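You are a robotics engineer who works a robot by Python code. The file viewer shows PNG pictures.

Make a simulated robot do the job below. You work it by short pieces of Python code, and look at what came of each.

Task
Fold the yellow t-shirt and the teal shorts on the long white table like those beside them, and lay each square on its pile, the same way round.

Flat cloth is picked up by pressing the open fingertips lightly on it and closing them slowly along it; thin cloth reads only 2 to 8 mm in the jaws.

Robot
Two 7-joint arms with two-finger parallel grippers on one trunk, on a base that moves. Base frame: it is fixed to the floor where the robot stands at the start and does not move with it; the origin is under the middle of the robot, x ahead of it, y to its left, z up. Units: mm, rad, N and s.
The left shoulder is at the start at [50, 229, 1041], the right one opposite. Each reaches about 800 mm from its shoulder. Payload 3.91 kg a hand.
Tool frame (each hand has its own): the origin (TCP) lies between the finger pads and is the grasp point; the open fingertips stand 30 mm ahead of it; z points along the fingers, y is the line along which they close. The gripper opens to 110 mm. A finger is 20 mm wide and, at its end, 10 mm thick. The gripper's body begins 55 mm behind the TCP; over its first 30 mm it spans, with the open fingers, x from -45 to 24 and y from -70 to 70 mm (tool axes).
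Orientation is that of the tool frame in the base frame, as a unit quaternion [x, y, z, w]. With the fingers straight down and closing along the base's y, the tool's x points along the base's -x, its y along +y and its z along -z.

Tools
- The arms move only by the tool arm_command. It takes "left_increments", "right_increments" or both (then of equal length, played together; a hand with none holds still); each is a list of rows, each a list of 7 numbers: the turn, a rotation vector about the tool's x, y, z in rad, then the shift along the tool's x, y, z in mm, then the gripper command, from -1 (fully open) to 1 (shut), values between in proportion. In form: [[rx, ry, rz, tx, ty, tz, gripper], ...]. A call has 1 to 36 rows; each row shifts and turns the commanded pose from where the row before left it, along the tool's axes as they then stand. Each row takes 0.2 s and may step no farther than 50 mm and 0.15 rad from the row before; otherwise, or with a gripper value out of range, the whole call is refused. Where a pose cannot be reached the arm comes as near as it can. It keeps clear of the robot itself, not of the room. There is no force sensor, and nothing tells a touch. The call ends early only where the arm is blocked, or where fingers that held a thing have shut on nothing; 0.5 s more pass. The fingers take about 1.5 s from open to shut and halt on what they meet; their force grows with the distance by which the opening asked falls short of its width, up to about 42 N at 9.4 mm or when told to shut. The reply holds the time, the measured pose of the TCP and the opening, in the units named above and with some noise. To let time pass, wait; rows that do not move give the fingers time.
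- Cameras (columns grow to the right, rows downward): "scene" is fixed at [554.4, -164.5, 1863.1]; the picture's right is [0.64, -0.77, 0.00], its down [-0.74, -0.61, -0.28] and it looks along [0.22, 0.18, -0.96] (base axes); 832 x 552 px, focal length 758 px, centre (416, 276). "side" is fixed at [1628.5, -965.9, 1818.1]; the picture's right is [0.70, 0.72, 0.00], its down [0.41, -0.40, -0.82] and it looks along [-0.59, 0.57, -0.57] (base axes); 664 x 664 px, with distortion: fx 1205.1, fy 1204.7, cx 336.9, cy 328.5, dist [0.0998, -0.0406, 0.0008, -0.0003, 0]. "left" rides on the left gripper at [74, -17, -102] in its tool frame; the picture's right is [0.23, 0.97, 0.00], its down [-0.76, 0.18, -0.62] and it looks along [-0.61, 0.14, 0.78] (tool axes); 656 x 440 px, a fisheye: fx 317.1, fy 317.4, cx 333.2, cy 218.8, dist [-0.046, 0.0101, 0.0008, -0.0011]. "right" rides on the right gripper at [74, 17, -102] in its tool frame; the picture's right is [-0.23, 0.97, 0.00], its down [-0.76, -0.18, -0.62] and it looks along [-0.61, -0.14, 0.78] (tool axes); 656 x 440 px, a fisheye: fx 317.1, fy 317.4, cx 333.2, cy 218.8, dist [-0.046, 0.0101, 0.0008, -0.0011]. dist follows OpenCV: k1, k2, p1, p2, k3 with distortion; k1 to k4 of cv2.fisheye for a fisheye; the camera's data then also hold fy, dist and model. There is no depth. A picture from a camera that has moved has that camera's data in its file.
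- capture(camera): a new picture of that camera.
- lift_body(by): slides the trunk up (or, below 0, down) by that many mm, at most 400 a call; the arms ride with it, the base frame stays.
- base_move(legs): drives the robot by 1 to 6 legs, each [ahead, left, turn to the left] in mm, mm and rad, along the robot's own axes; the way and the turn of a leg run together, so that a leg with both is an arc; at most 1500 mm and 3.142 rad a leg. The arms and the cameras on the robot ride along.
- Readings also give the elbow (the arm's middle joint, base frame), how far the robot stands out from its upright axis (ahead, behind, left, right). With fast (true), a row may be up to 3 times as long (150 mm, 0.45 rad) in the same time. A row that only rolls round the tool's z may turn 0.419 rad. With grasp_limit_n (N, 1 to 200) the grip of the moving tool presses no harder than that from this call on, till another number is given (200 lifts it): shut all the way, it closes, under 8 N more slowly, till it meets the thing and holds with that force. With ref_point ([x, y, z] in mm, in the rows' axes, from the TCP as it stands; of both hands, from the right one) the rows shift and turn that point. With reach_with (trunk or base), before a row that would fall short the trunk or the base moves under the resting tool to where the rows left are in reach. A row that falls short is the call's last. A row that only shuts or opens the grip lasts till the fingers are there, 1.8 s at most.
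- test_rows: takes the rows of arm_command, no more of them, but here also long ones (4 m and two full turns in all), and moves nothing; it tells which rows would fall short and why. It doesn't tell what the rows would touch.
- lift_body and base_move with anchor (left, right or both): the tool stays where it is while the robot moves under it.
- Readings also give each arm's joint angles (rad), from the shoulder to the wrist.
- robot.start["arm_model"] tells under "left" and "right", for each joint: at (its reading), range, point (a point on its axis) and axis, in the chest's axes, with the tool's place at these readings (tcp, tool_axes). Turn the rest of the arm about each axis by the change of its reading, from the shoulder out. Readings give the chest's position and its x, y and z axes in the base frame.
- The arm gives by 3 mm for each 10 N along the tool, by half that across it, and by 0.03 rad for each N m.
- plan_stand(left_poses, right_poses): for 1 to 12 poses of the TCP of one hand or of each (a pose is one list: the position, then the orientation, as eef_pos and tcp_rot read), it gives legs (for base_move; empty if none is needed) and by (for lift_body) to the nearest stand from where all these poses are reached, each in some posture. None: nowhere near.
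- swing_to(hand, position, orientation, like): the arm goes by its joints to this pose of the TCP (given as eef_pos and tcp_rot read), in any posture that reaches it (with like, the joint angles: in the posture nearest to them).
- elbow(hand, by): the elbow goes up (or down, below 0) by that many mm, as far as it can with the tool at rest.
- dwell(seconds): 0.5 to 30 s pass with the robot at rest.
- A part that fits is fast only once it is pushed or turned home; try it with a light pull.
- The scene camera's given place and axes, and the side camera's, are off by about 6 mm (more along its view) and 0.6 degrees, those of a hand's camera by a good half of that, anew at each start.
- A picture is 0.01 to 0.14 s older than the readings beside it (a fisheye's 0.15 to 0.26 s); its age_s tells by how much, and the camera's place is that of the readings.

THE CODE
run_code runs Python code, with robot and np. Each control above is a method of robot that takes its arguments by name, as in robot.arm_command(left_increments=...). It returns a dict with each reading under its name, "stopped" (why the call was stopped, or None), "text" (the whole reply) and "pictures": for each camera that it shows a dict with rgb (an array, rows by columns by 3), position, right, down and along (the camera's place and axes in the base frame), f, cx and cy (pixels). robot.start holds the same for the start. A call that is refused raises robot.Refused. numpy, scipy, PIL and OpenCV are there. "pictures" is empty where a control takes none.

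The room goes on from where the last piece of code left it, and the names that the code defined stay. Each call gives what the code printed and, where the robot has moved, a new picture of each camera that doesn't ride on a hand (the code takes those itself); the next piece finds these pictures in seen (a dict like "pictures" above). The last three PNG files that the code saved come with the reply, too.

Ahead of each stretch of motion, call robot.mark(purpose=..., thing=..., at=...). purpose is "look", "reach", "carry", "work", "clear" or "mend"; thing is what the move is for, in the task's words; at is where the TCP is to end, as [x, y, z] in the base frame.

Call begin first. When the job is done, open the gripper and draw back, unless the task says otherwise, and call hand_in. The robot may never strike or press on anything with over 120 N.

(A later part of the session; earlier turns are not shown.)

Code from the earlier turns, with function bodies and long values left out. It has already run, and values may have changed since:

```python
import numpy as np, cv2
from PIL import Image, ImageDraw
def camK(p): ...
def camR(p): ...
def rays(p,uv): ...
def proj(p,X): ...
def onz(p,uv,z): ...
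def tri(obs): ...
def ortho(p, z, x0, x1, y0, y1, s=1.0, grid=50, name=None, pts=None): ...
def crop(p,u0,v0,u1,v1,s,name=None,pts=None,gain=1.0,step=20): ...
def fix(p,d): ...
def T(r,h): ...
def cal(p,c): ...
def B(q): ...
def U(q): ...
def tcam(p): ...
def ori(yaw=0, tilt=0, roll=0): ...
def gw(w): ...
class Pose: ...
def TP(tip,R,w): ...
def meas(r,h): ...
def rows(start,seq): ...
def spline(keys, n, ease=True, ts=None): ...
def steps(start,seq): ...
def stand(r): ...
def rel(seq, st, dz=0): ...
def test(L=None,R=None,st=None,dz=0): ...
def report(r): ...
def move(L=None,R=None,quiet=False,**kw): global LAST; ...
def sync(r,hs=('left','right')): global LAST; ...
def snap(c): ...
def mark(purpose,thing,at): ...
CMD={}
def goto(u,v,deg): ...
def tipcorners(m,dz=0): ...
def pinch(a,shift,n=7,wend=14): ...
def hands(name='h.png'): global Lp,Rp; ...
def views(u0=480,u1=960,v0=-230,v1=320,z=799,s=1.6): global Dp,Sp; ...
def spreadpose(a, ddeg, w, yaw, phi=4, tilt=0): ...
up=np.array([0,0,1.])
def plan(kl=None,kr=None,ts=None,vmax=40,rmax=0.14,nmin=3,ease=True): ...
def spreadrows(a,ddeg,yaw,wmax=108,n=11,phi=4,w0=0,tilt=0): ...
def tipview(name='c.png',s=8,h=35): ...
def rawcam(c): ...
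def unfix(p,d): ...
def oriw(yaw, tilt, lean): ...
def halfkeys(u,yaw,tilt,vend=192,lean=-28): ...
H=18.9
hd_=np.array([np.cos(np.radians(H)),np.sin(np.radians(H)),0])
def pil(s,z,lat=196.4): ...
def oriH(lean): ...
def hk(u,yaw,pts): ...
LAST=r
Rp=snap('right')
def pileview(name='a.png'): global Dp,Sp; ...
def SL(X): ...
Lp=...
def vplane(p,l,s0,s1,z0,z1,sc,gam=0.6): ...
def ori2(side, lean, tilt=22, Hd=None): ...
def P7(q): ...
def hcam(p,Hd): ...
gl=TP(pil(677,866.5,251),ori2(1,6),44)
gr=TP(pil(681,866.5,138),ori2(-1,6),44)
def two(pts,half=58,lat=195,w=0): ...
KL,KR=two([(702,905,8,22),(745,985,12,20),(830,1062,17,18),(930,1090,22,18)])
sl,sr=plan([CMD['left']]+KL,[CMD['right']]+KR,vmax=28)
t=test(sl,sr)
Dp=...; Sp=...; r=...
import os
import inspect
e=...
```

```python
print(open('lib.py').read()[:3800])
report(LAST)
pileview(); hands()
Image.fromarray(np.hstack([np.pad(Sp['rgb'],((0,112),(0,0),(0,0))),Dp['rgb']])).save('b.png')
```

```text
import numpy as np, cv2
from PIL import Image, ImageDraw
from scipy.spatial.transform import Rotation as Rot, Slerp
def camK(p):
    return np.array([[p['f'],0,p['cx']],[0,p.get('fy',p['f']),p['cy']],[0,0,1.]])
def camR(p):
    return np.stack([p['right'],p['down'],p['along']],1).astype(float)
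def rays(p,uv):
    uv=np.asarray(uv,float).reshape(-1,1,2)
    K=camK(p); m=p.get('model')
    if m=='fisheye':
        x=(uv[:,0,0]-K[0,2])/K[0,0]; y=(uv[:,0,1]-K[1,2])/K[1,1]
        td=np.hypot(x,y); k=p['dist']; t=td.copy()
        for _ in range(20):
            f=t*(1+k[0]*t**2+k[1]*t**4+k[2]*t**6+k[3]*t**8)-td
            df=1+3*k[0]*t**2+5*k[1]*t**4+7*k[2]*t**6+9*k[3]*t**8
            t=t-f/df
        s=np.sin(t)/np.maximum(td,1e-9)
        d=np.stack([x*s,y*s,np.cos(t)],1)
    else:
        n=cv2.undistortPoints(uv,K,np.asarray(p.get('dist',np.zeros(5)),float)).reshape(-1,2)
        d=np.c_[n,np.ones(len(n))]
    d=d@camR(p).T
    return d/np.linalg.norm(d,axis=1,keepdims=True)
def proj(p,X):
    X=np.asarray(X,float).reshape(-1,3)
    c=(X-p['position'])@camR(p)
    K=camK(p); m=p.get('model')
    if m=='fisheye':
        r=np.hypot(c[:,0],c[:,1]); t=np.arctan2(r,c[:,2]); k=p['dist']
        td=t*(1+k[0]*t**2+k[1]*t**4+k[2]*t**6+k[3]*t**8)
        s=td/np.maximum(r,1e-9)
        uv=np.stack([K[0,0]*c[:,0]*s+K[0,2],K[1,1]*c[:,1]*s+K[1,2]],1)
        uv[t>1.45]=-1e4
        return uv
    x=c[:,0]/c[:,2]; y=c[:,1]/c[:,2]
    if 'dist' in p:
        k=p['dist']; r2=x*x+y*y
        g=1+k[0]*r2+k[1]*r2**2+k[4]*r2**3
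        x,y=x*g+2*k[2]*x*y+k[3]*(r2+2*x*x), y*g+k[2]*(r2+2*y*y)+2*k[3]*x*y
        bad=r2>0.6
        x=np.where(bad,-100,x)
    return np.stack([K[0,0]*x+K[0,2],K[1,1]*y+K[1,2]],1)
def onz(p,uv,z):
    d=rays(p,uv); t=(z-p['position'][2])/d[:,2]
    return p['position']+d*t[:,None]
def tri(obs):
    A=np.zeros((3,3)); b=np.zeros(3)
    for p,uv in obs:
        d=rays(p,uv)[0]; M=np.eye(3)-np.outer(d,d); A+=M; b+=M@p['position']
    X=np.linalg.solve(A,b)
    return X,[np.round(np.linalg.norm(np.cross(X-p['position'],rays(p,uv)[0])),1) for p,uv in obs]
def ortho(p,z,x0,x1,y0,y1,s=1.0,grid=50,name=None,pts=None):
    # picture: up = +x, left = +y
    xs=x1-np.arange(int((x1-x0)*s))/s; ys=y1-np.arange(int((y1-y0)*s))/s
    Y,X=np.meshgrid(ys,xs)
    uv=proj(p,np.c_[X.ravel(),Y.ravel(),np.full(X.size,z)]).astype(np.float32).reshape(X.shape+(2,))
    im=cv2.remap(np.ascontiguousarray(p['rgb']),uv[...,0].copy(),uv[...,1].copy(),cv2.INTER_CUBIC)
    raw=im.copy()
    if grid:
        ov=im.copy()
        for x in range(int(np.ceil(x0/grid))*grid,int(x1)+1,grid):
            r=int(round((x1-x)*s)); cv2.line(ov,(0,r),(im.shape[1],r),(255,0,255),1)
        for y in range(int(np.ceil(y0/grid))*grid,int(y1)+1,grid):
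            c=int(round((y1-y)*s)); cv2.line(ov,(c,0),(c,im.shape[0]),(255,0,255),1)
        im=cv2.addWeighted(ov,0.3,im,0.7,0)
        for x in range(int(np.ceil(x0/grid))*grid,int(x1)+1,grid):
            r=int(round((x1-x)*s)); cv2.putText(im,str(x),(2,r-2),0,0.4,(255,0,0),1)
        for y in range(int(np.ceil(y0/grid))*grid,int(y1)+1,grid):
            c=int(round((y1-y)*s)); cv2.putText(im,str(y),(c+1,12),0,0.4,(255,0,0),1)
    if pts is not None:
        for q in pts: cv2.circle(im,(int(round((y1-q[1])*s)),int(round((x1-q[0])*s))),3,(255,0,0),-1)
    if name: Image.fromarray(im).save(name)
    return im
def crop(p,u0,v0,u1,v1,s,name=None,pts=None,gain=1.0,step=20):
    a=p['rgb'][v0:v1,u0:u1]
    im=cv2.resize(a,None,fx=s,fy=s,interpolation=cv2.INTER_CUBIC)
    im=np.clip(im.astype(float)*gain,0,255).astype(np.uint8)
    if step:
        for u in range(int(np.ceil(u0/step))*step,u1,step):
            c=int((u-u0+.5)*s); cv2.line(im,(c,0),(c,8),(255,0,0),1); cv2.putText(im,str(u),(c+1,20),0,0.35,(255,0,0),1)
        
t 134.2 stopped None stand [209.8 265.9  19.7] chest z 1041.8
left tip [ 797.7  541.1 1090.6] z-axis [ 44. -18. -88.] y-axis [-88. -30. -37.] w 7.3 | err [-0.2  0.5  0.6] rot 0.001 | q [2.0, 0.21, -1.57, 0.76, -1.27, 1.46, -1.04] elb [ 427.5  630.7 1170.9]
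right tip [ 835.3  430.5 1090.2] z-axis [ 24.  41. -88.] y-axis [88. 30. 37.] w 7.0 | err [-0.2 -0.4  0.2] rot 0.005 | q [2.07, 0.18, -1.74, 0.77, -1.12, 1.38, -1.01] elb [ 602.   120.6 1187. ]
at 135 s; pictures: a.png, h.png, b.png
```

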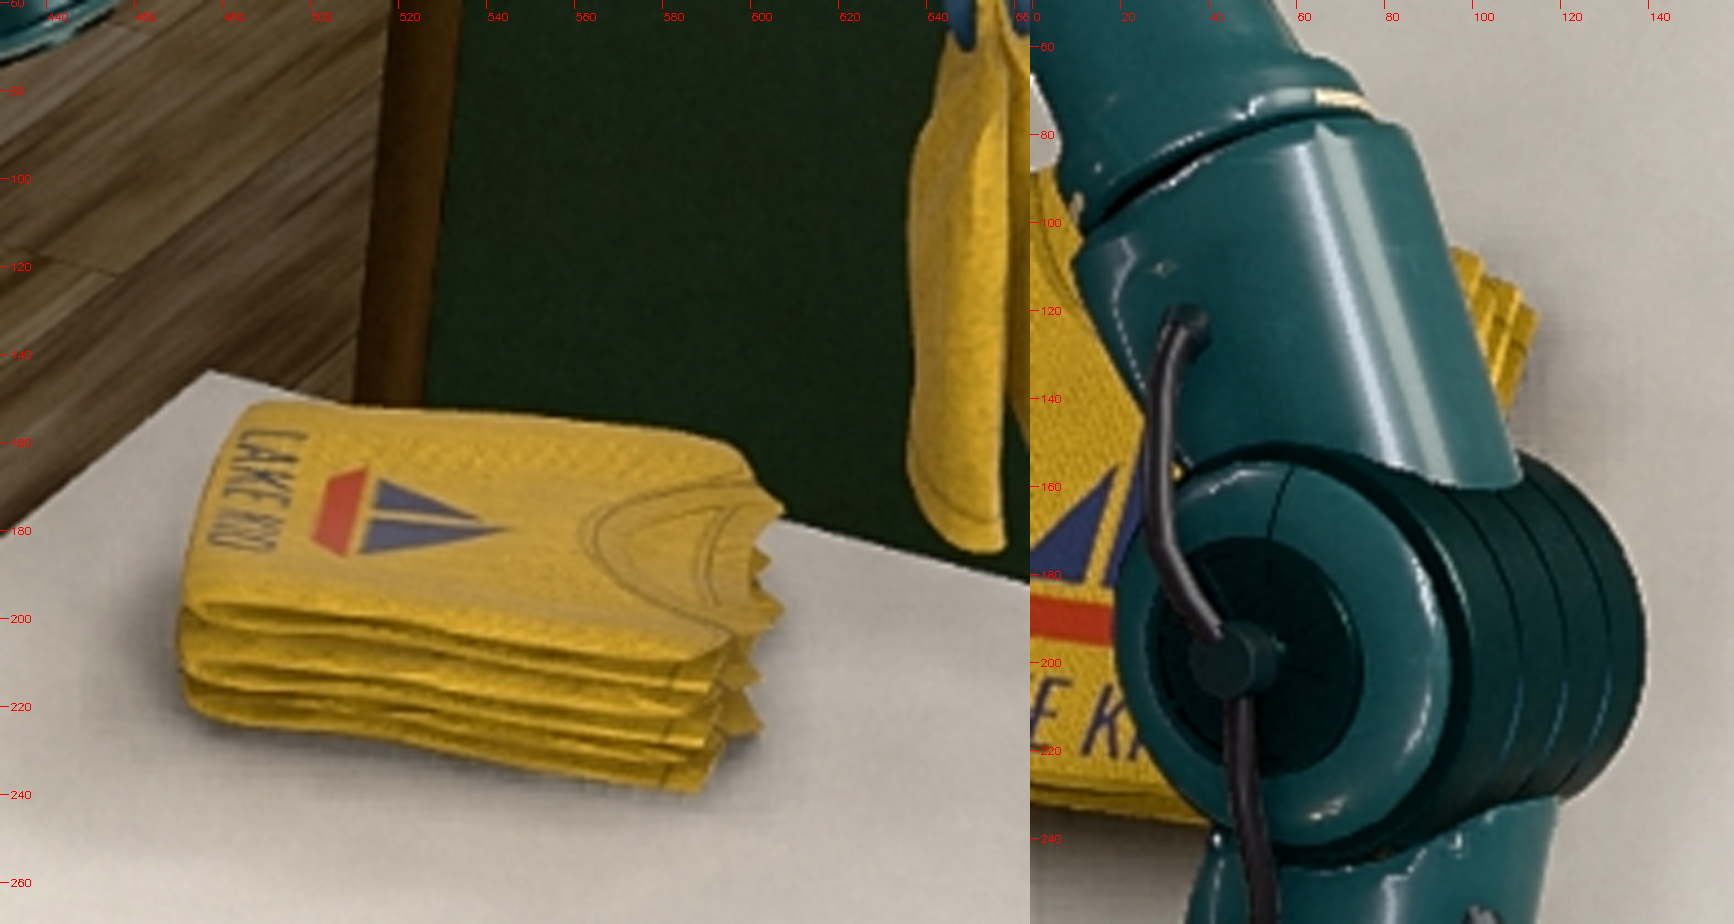

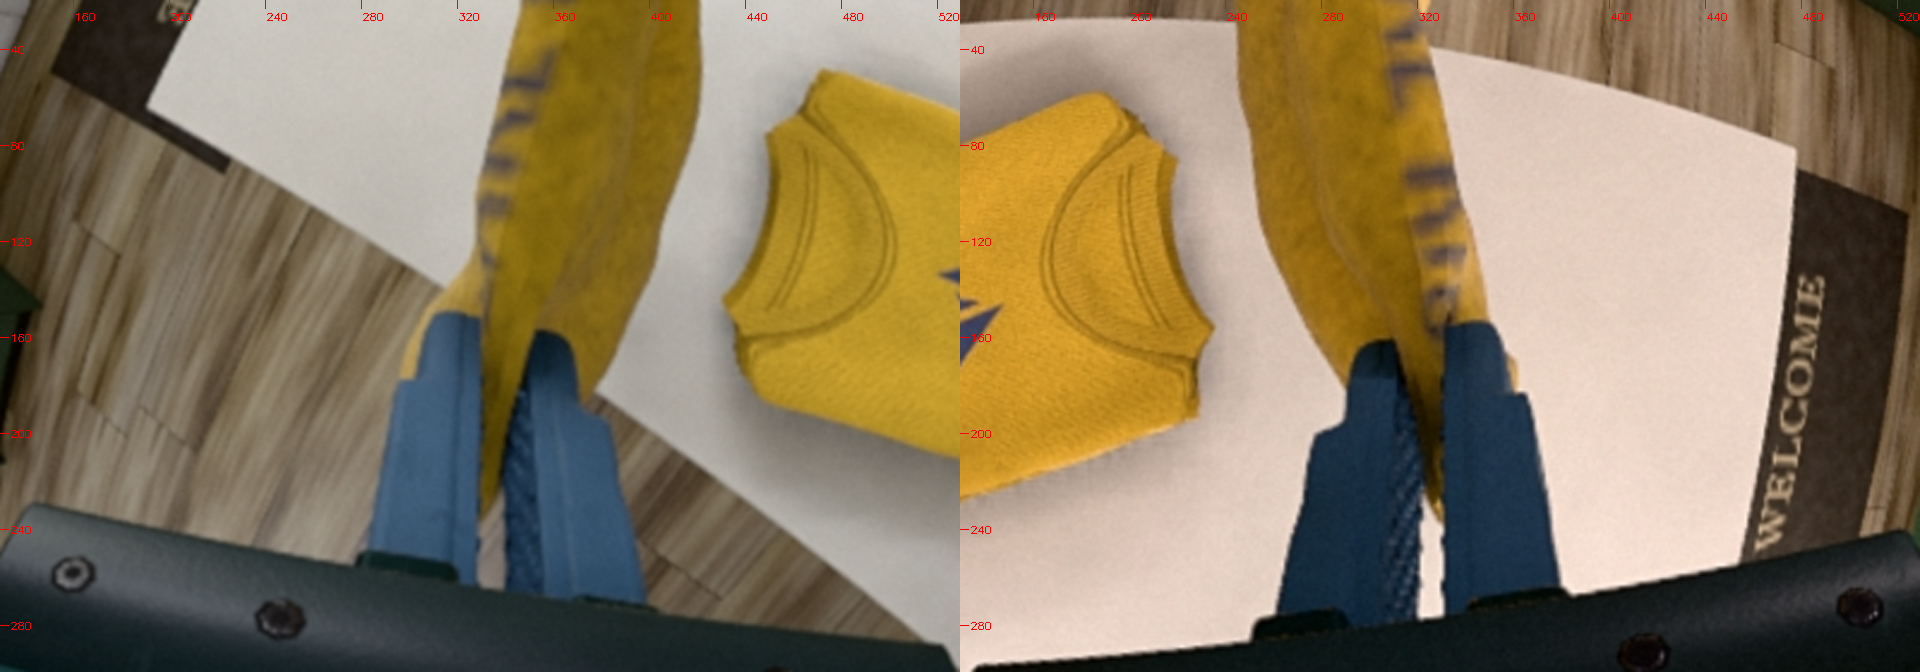

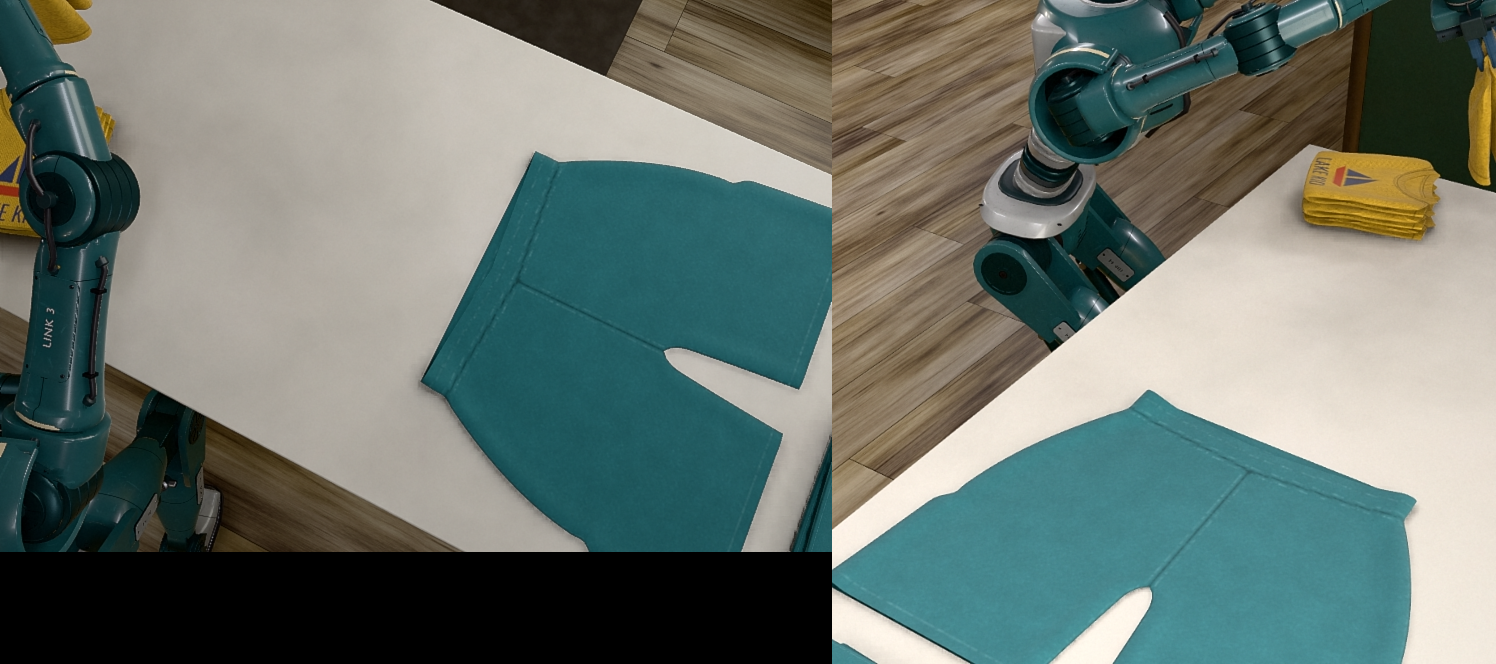

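```python
kl,kr=two([(928,1045,24,18),(880,1030,26,18),(820,1010,27,19),(765,972,28,20),(724,920,28,21),(708,892,27,22)])
sl,sr=plan(kl,kr,vmax=22)
print(len(sl),steps(CMD['left'],sl),steps(CMD['right'],sr))
t=test(sl,sr); print(t)
if t.startswith('every'):
    mark('carry','yellow t-shirt',sl[-1].p)
    r=move(sl,sr)
    pileview(); hands()
```

```text
17 (49.4, 0.041) (49.4, 0.041)
every row is in reach
t 138.7 stopped None stand [209.8 265.9  19.7] chest z 1041.7
left tip [587.5 468.9 891.9] z-axis [ 52. -22. -83.] y-axis [-84. -29. -45.] w 7.3 | err [-0.4  0.2 -0.1] rot 0.004 | q [1.91, 0.81, -1.82, 2.26, -1.82, 0.99, -0.1] elb [ 311.9  767.8 1112.9]
right tip [624.6 359.1 891.6] z-axis [ 28.  49. -82.] y-axis [84. 29. 46.] w 7.0 | err [-0.9  0.1 -0.4] rot 0.004 | q [2.12, 0.68, -2.04, 2.26, -1.82, 0.83, 0.06] elb [ 601.5  -33.3 1166. ]
at 139 s; pictures: scene, side, a.png, h.png
```

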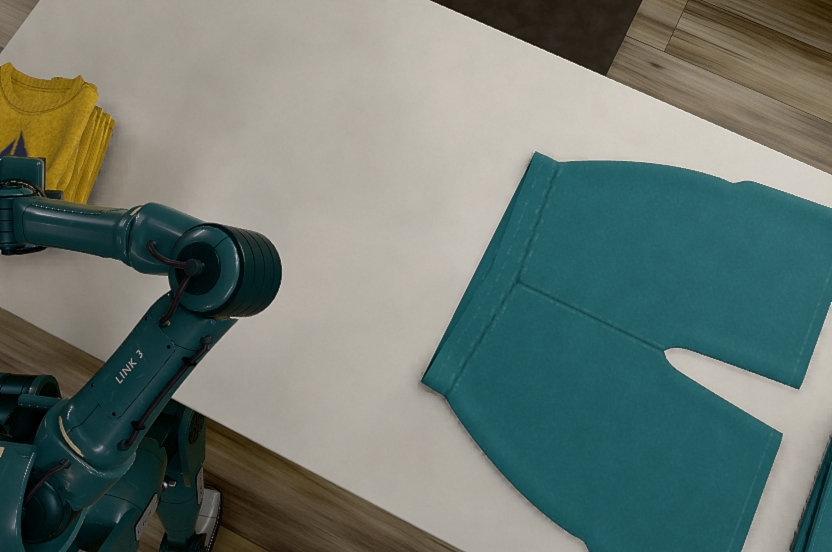

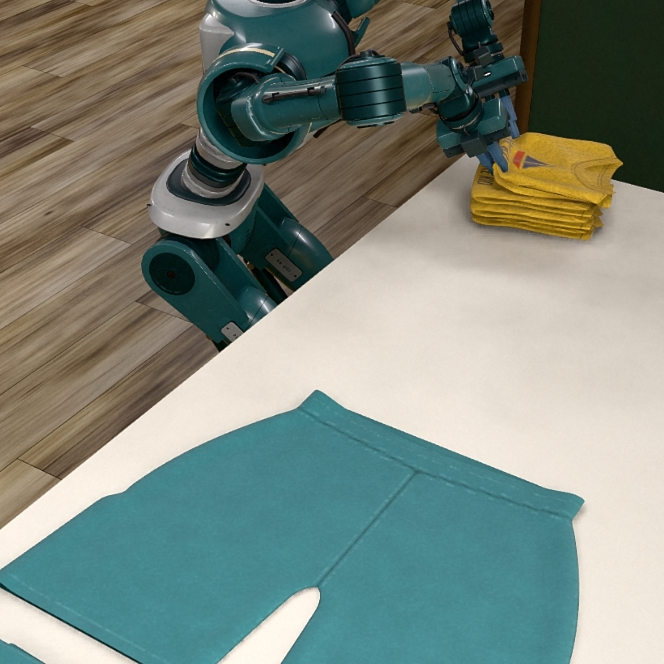

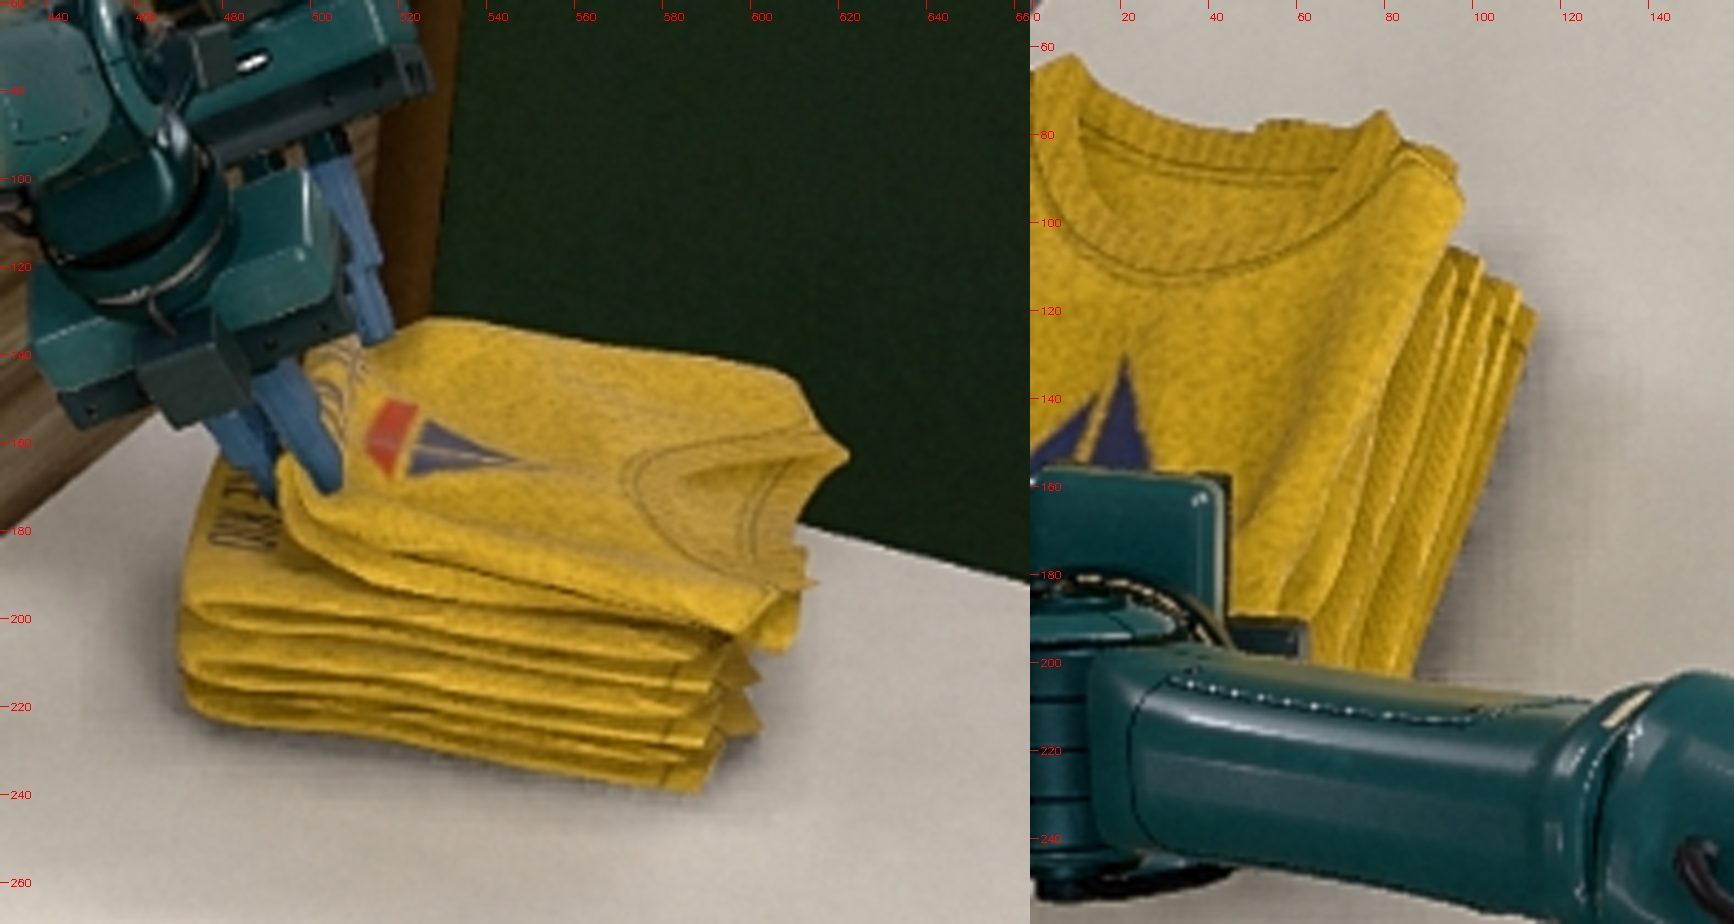

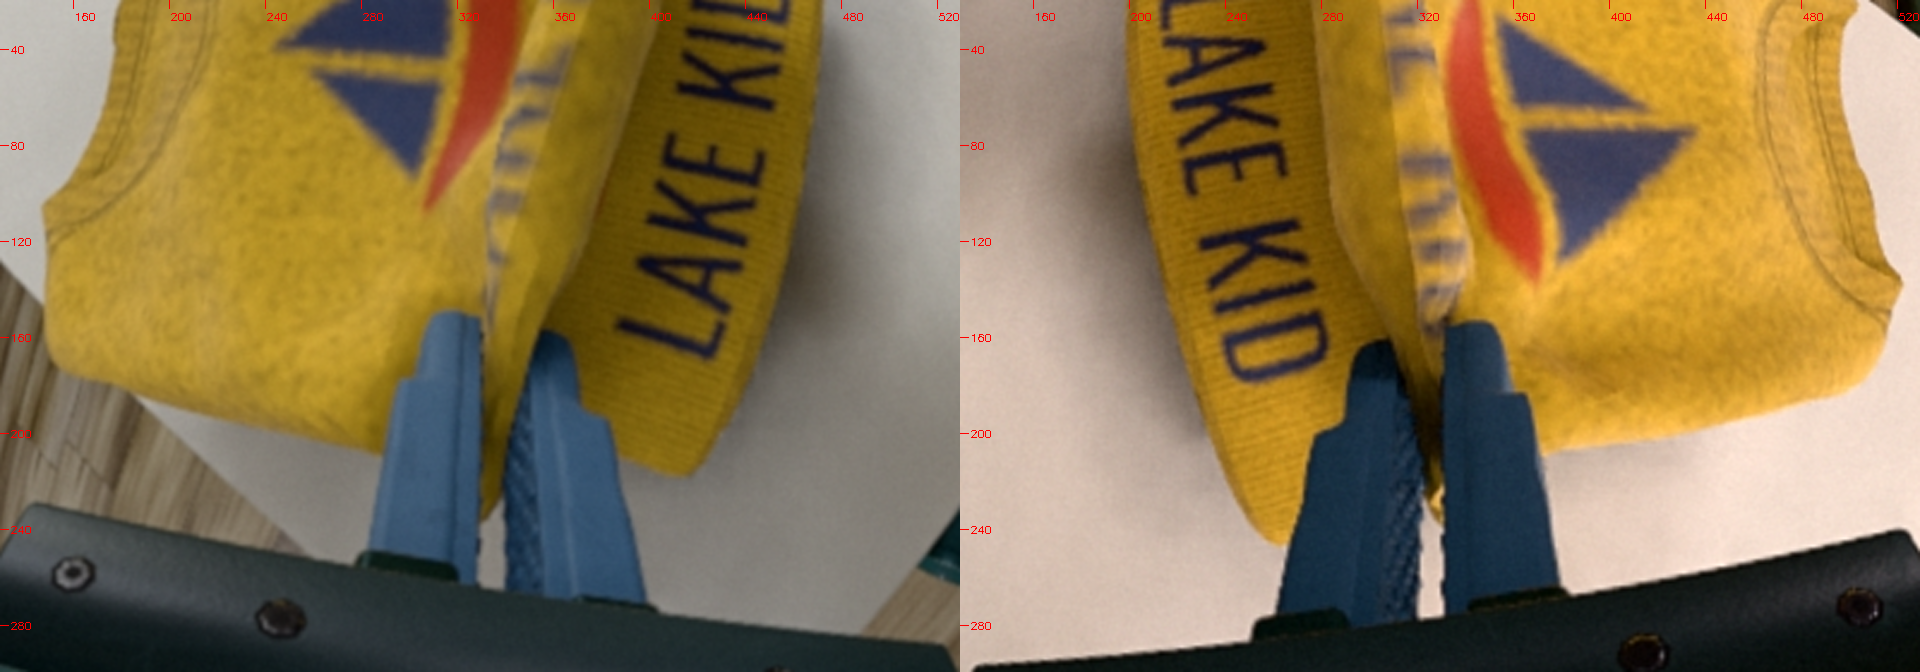

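```python
def dpx(x,y): return (430+x/4.4-.5,60+y/4.4-.5)
def spx(x,y): return ((x-1030)/4.4-.5,50+y/4.4-.5)
for n,a,b in [('tipL',(848,456),(1072,54)),('tipR',(818,583),(1385,110)),('sail',(520,460),(1124,354))]:
    X,e=tri([(Dp,dpx(*a)),(Sp,spx(*b))]); print(n,SL(X),e)
Image.fromarray(np.hstack([ortho(hcam(Lp,H),868,620,940,60,330,2.6,25),ortho(hcam(Rp,H),868,620,940,60,330,2.6,25)])).save('a.png')
```

```text
tipL [904.2 240.3 873.7] [np.float64(0.6), np.float64(0.6)]
tipR [898.  131.3 874.1] [np.float64(0.3), np.float64(0.3)]
sail [786.6 178.3 891.7] [np.float64(5.4), np.float64(5.4)]
at 139 s; pictures: a.png
```

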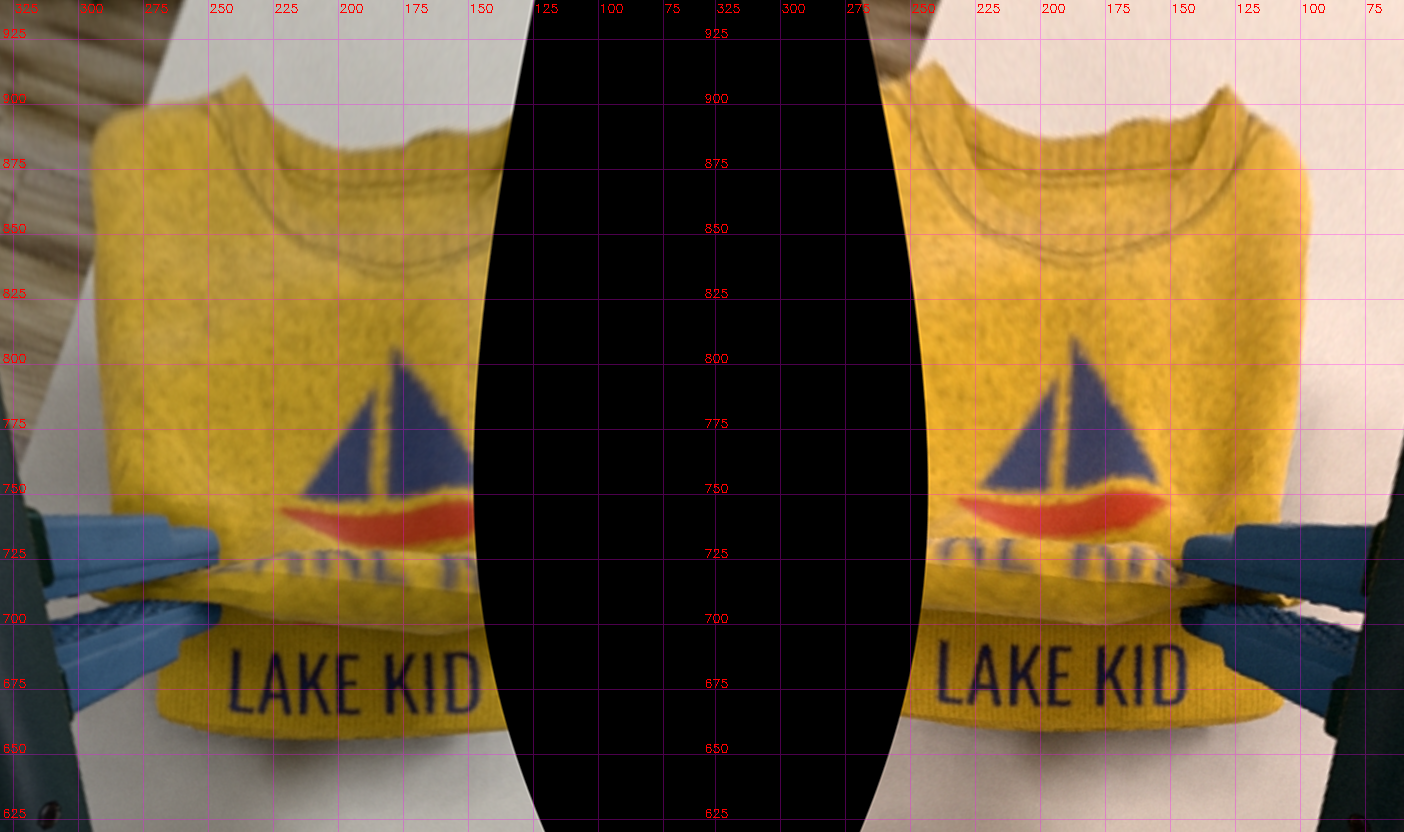

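```python
kl=[TP(pil(697,884,197.5+58),ori2(1,27,22),0),TP(pil(686,877,199.5+58),ori2(1,26,22),0)]
kr=[TP(pil(699.5,884,197.5-58),ori2(-1,27,22),0),TP(pil(691,877,199.5-58),ori2(-1,26,22),0)]
sl=spline([CMD['left']]+kl,5); sr=spline([CMD['right']]+kr,5)
t=test(sl,sr); print(t)
if t.startswith('every'):
    mark('carry','yellow t-shirt',sl[-1].p)
    r=move(sl,sr)
    pileview(); hands()
    Image.fromarray(np.hstack([ortho(hcam(Lp,H),872,620,940,60,330,2.6,25),ortho(hcam(Rp,H),872,620,940,60,330,2.6,25)])).save('b.png')
```

```text
every row is in reach
t 140.2 stopped None stand [209.8 265.9  19.7] chest z 1041.8
left tip [566.3 466.6 877.1] z-axis [ 51. -22. -83.] y-axis [-85. -29. -45.] w 7.3 | err [0.7 0.7 0.1] rot 0.008 | q [1.88, 0.84, -1.83, 2.34, -1.89, 0.99, -0.04] elb [ 305.   772.6 1104.1]
right tip [608.2 357.9 877.2] z-axis [ 27.  49. -83.] y-axis [85. 29. 44.] w 7.0 | err [0.3 0.2 0.2] rot 0.004 | q [2.09, 0.66, -2.04, 2.3, -1.88, 0.84, 0.14] elb [ 606.   -27.1 1161.1]
at 140 s; pictures: scene, side, a.png, h.png, b.png
```

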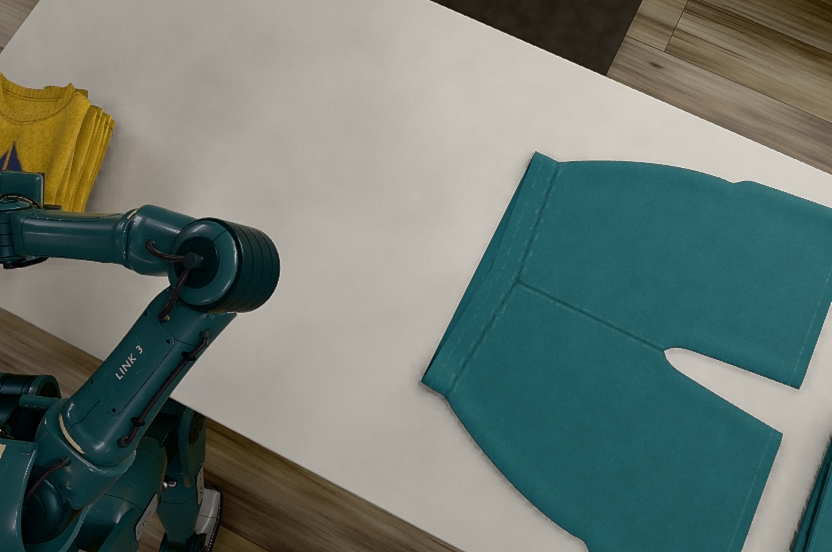

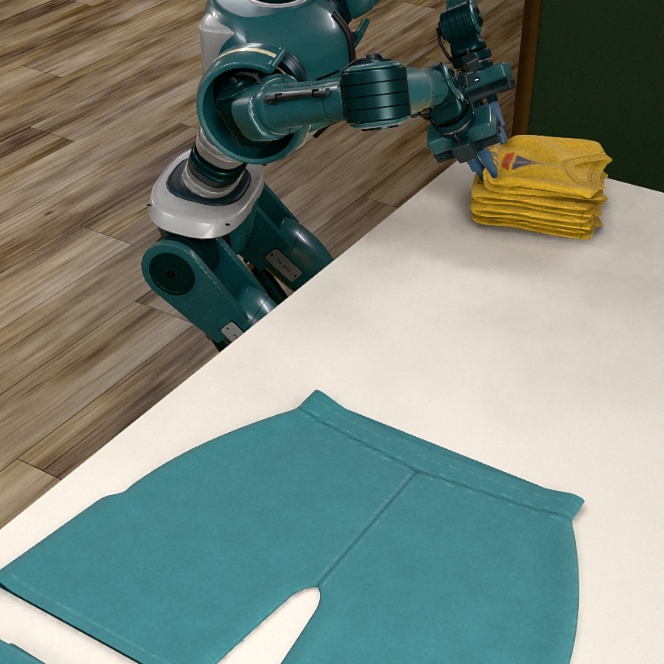

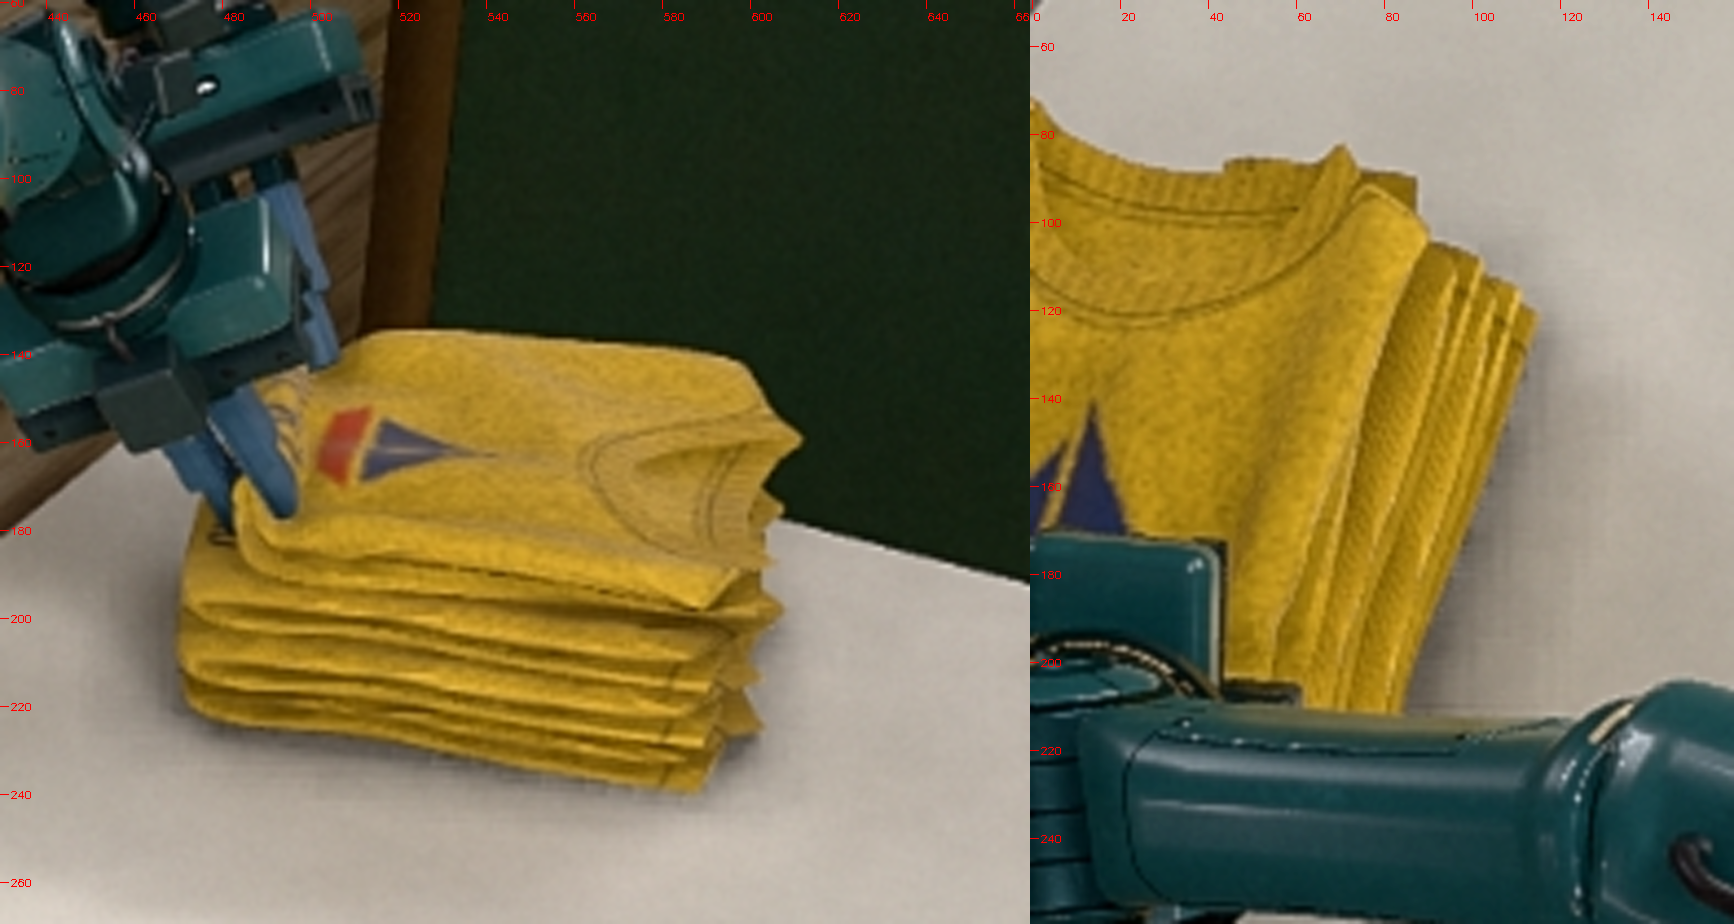

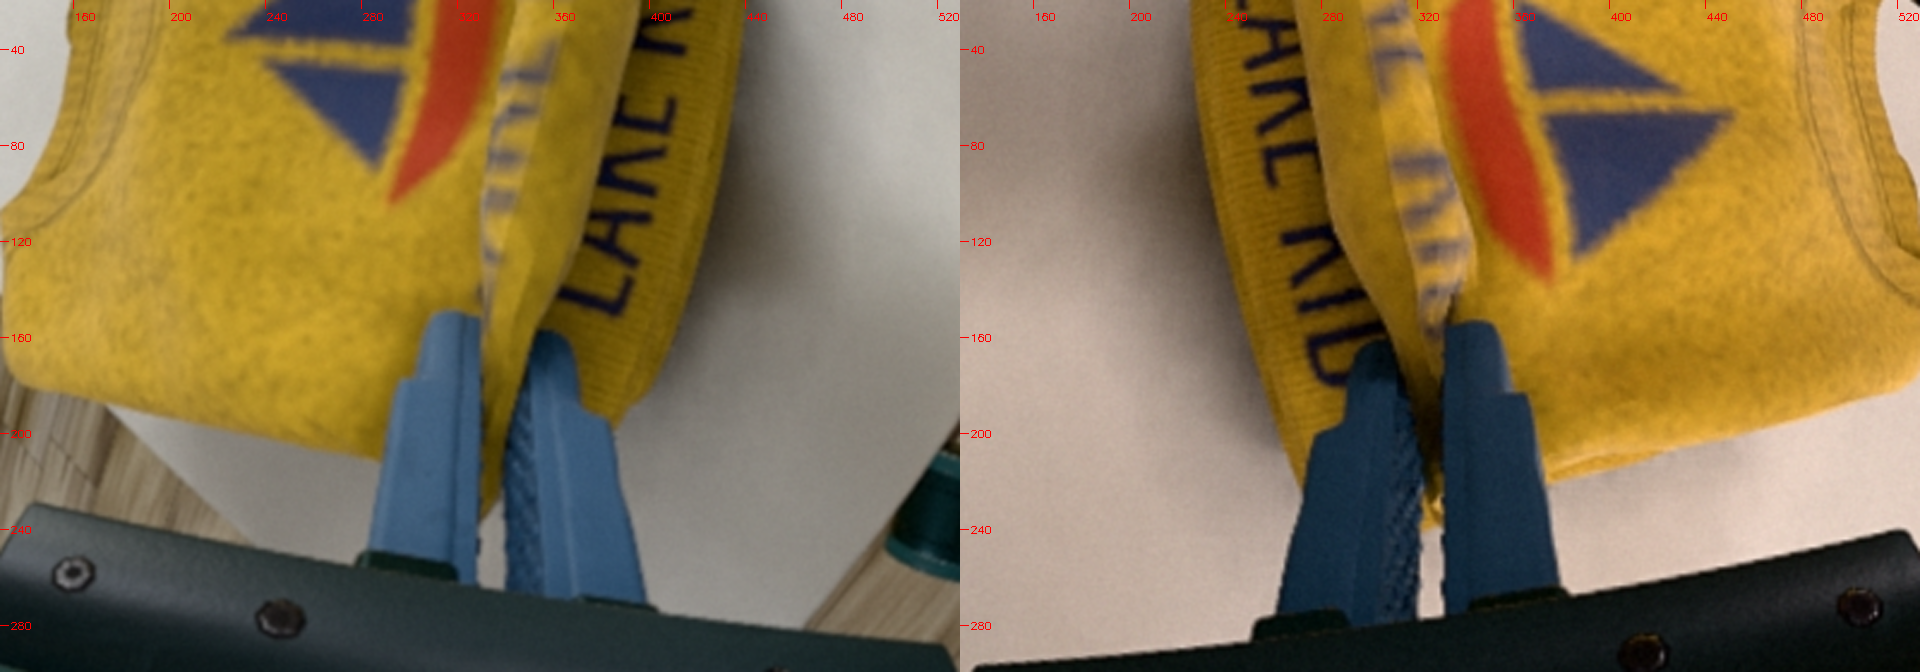

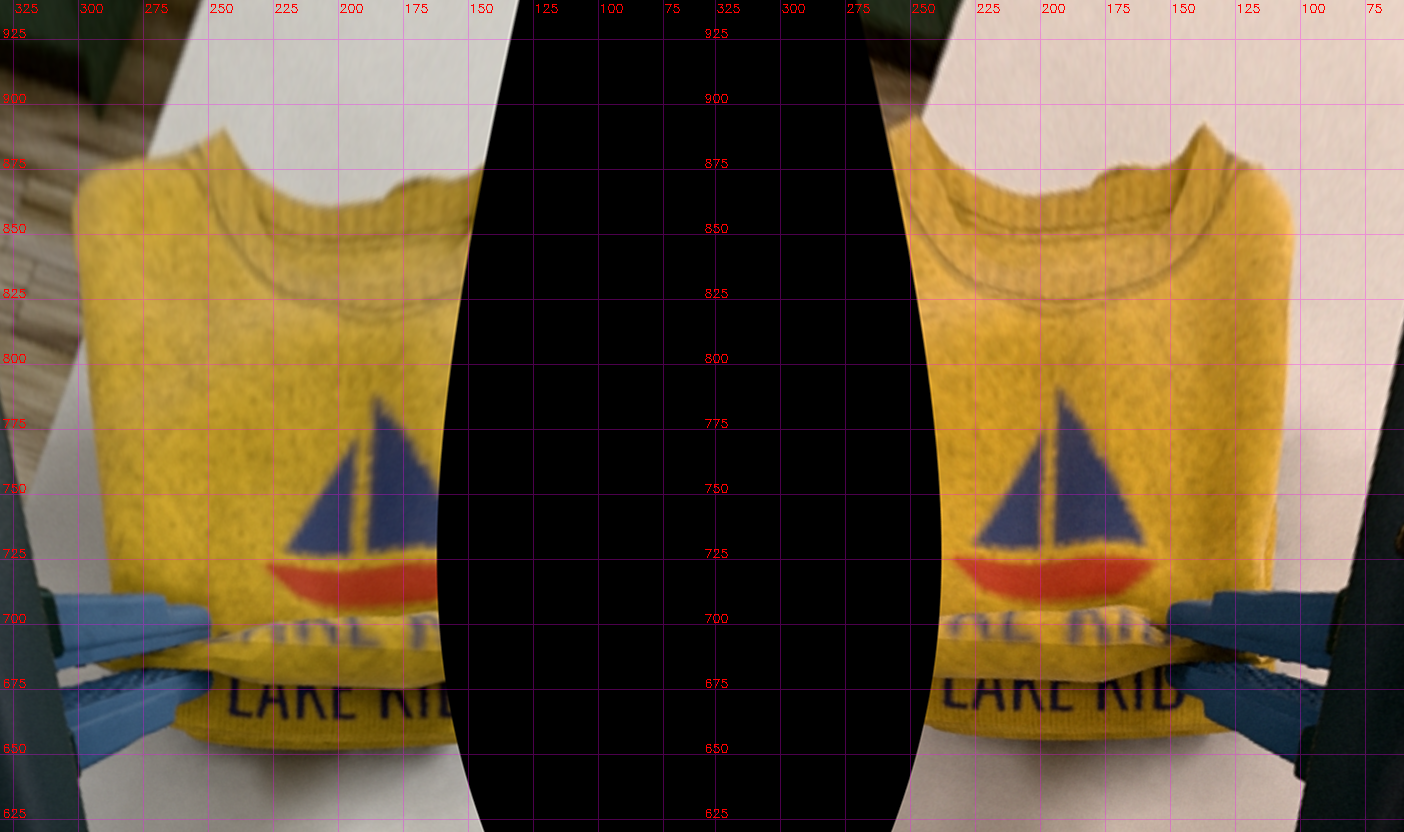

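```python
X,e=tri([(Dp,dpx(776,565)),(Sp,spx(1341,146))]); print(SL(X),e)
print(SL(onz(Dp,dpx(802,440),877)[0]))
def rel2(pts,ds=(-2.5,2.5),lat=199.5):
    out=[]
    for sd,d in zip((1,-1),ds):
        out.append([TP(pil(p[0]+d,p[1],lat+sd*p[4]),ori2(sd,p[2],22),p[3]) for p in pts])
    return out
kl,kr=rel2([(686,877,26,20,58),(682,879,25,28,58),(670,889,18,28,58),(654,912,10,28,58),(655,960,3,28,62)])
ts=[0,3,5,7.5,10,13]
sl=spline([CMD['left']]+kl,13,ease=False,ts=ts); sr=spline([CMD['right']]+kr,13,ease=False,ts=ts)
for q in sl: print(q,SL(q.tip))
print(steps(CMD['left'],sl)); print(test(sl,sr))
```

```text
[882.3 141.9 874.4] [np.float64(0.6), np.float64(0.6)]
[885.7 242.5 877. ]
tip [565.2 465.7 877. ] z-axis [ 51. -22. -83.] y-axis [-85. -29. -44.] w 6.7 [685.6 257.5 877. ]
tip [564.3 465.4 877. ] z-axis [ 51. -22. -83.] y-axis [-85. -29. -44.] w 13.3 [684.7 257.5 877. ]
tip [563.2 465.  877. ] z-axis [ 51. -22. -83.] y-axis [-85. -29. -44.] w 20.0 [683.5 257.5 877. ]
tip [561.7 464.5 877.6] z-axis [ 50. -23. -84.] y-axis [-85. -29. -43.] w 24.0 [681.9 257.5 877.6]
tip [559.5 463.7 879. ] z-axis [ 49. -23. -84.] y-axis [-86. -29. -42.] w 28.0 [679.5 257.5 879. ]
tip [555.8 462.5 881.7] z-axis [ 45. -24. -86.] y-axis [-88. -30. -38.] w 28.0 [675.6 257.5 881.7]
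tip [550.7 460.7 886.3] z-axis [ 41. -25. -87.] y-axis [-89. -31. -33.] w 28.0 [670.3 257.5 886.3]
tip [544.9 458.7 892.2] z-axis [ 37. -27. -89.] y-axis [-91. -31. -28.] w 28.0 [664.1 257.5 892.2]
tip [537.1 456.  901.1] z-axis [ 32. -29. -90.] y-axis [-92. -32. -23.] w 28.0 [655.9 257.5 901.1]
tip [533.  454.6 912. ] z-axis [ 27. -30. -91.] y-axis [-93. -32. -17.] w 28.0 [651.5 257.5 912. ]
tip [532.8 455.  925.2] z-axis [ 24. -31. -92.] y-axis [-94. -32. -13.] w 28.0 [651.4 257.9 925.2]
tip [532.7 456.2 941.4] z-axis [ 20. -33. -92.] y-axis [-94. -32.  -9.] w 28.0 [651.7 259.1 941.4]
tip [532.6 458.8 960. ] z-axis [ 17. -34. -93.] y-axis [-94. -32.  -5.] w 28.0 [652.5 261.5 960. ]
(19.0, 0.056)
every row is in reach
at 140 s; pictures: scene, side
```

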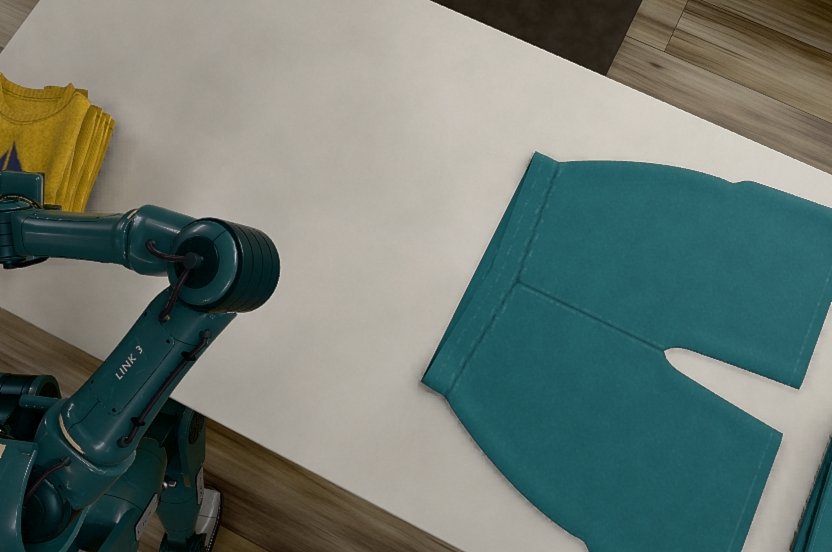

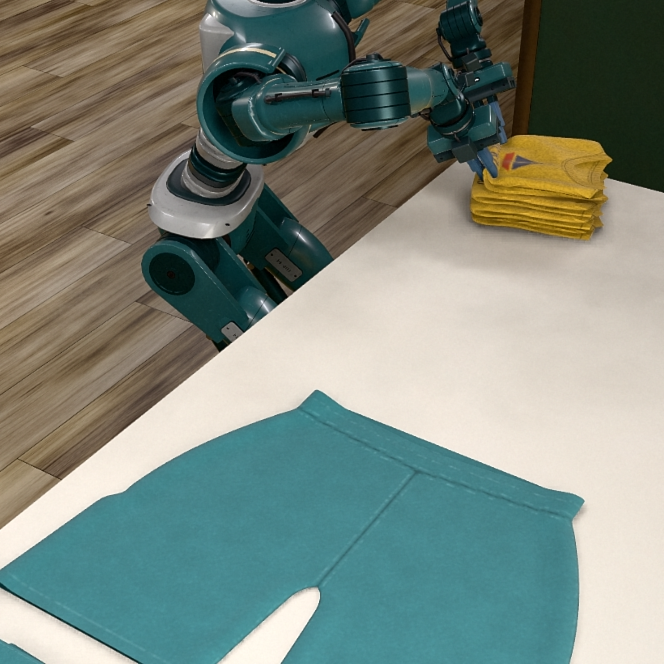

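```python
mark('clear','yellow t-shirt',sl[-1].p)
r=move(sl,sr)
pileview(); hands()
Image.fromarray(np.hstack([ortho(hcam(Lp,H),872,620,940,60,330,2.6,25),ortho(hcam(Rp,H),872,620,940,60,330,2.6,25)])).save('b.png')
```

```text
t 143.5 stopped None stand [209.8 265.9  19.7] chest z 1041.9
left tip [532.4 458.6 960.6] z-axis [ 17. -34. -93.] y-axis [-94. -33.  -5.] w 28.3 | err [-0.2 -0.2  0.6] rot 0.005 | q [2.02, 0.81, -1.65, 2.09, -1.12, 1.25, -0.31] elb [ 303.8  763.7 1139.1]
right tip [576.9 343.3 961. ] z-axis [ -8.  37. -93.] y-axis [94. 32.  5.] w 28.3 | err [-0.6  0.2  1. ] rot 0.004 | q [2.18, 0.69, -1.84, 2.06, -1.03, 1.1, -0.31] elb [ 591.1  -38.  1182. ]
at 144 s; pictures: scene, side, a.png, h.png, b.png
```

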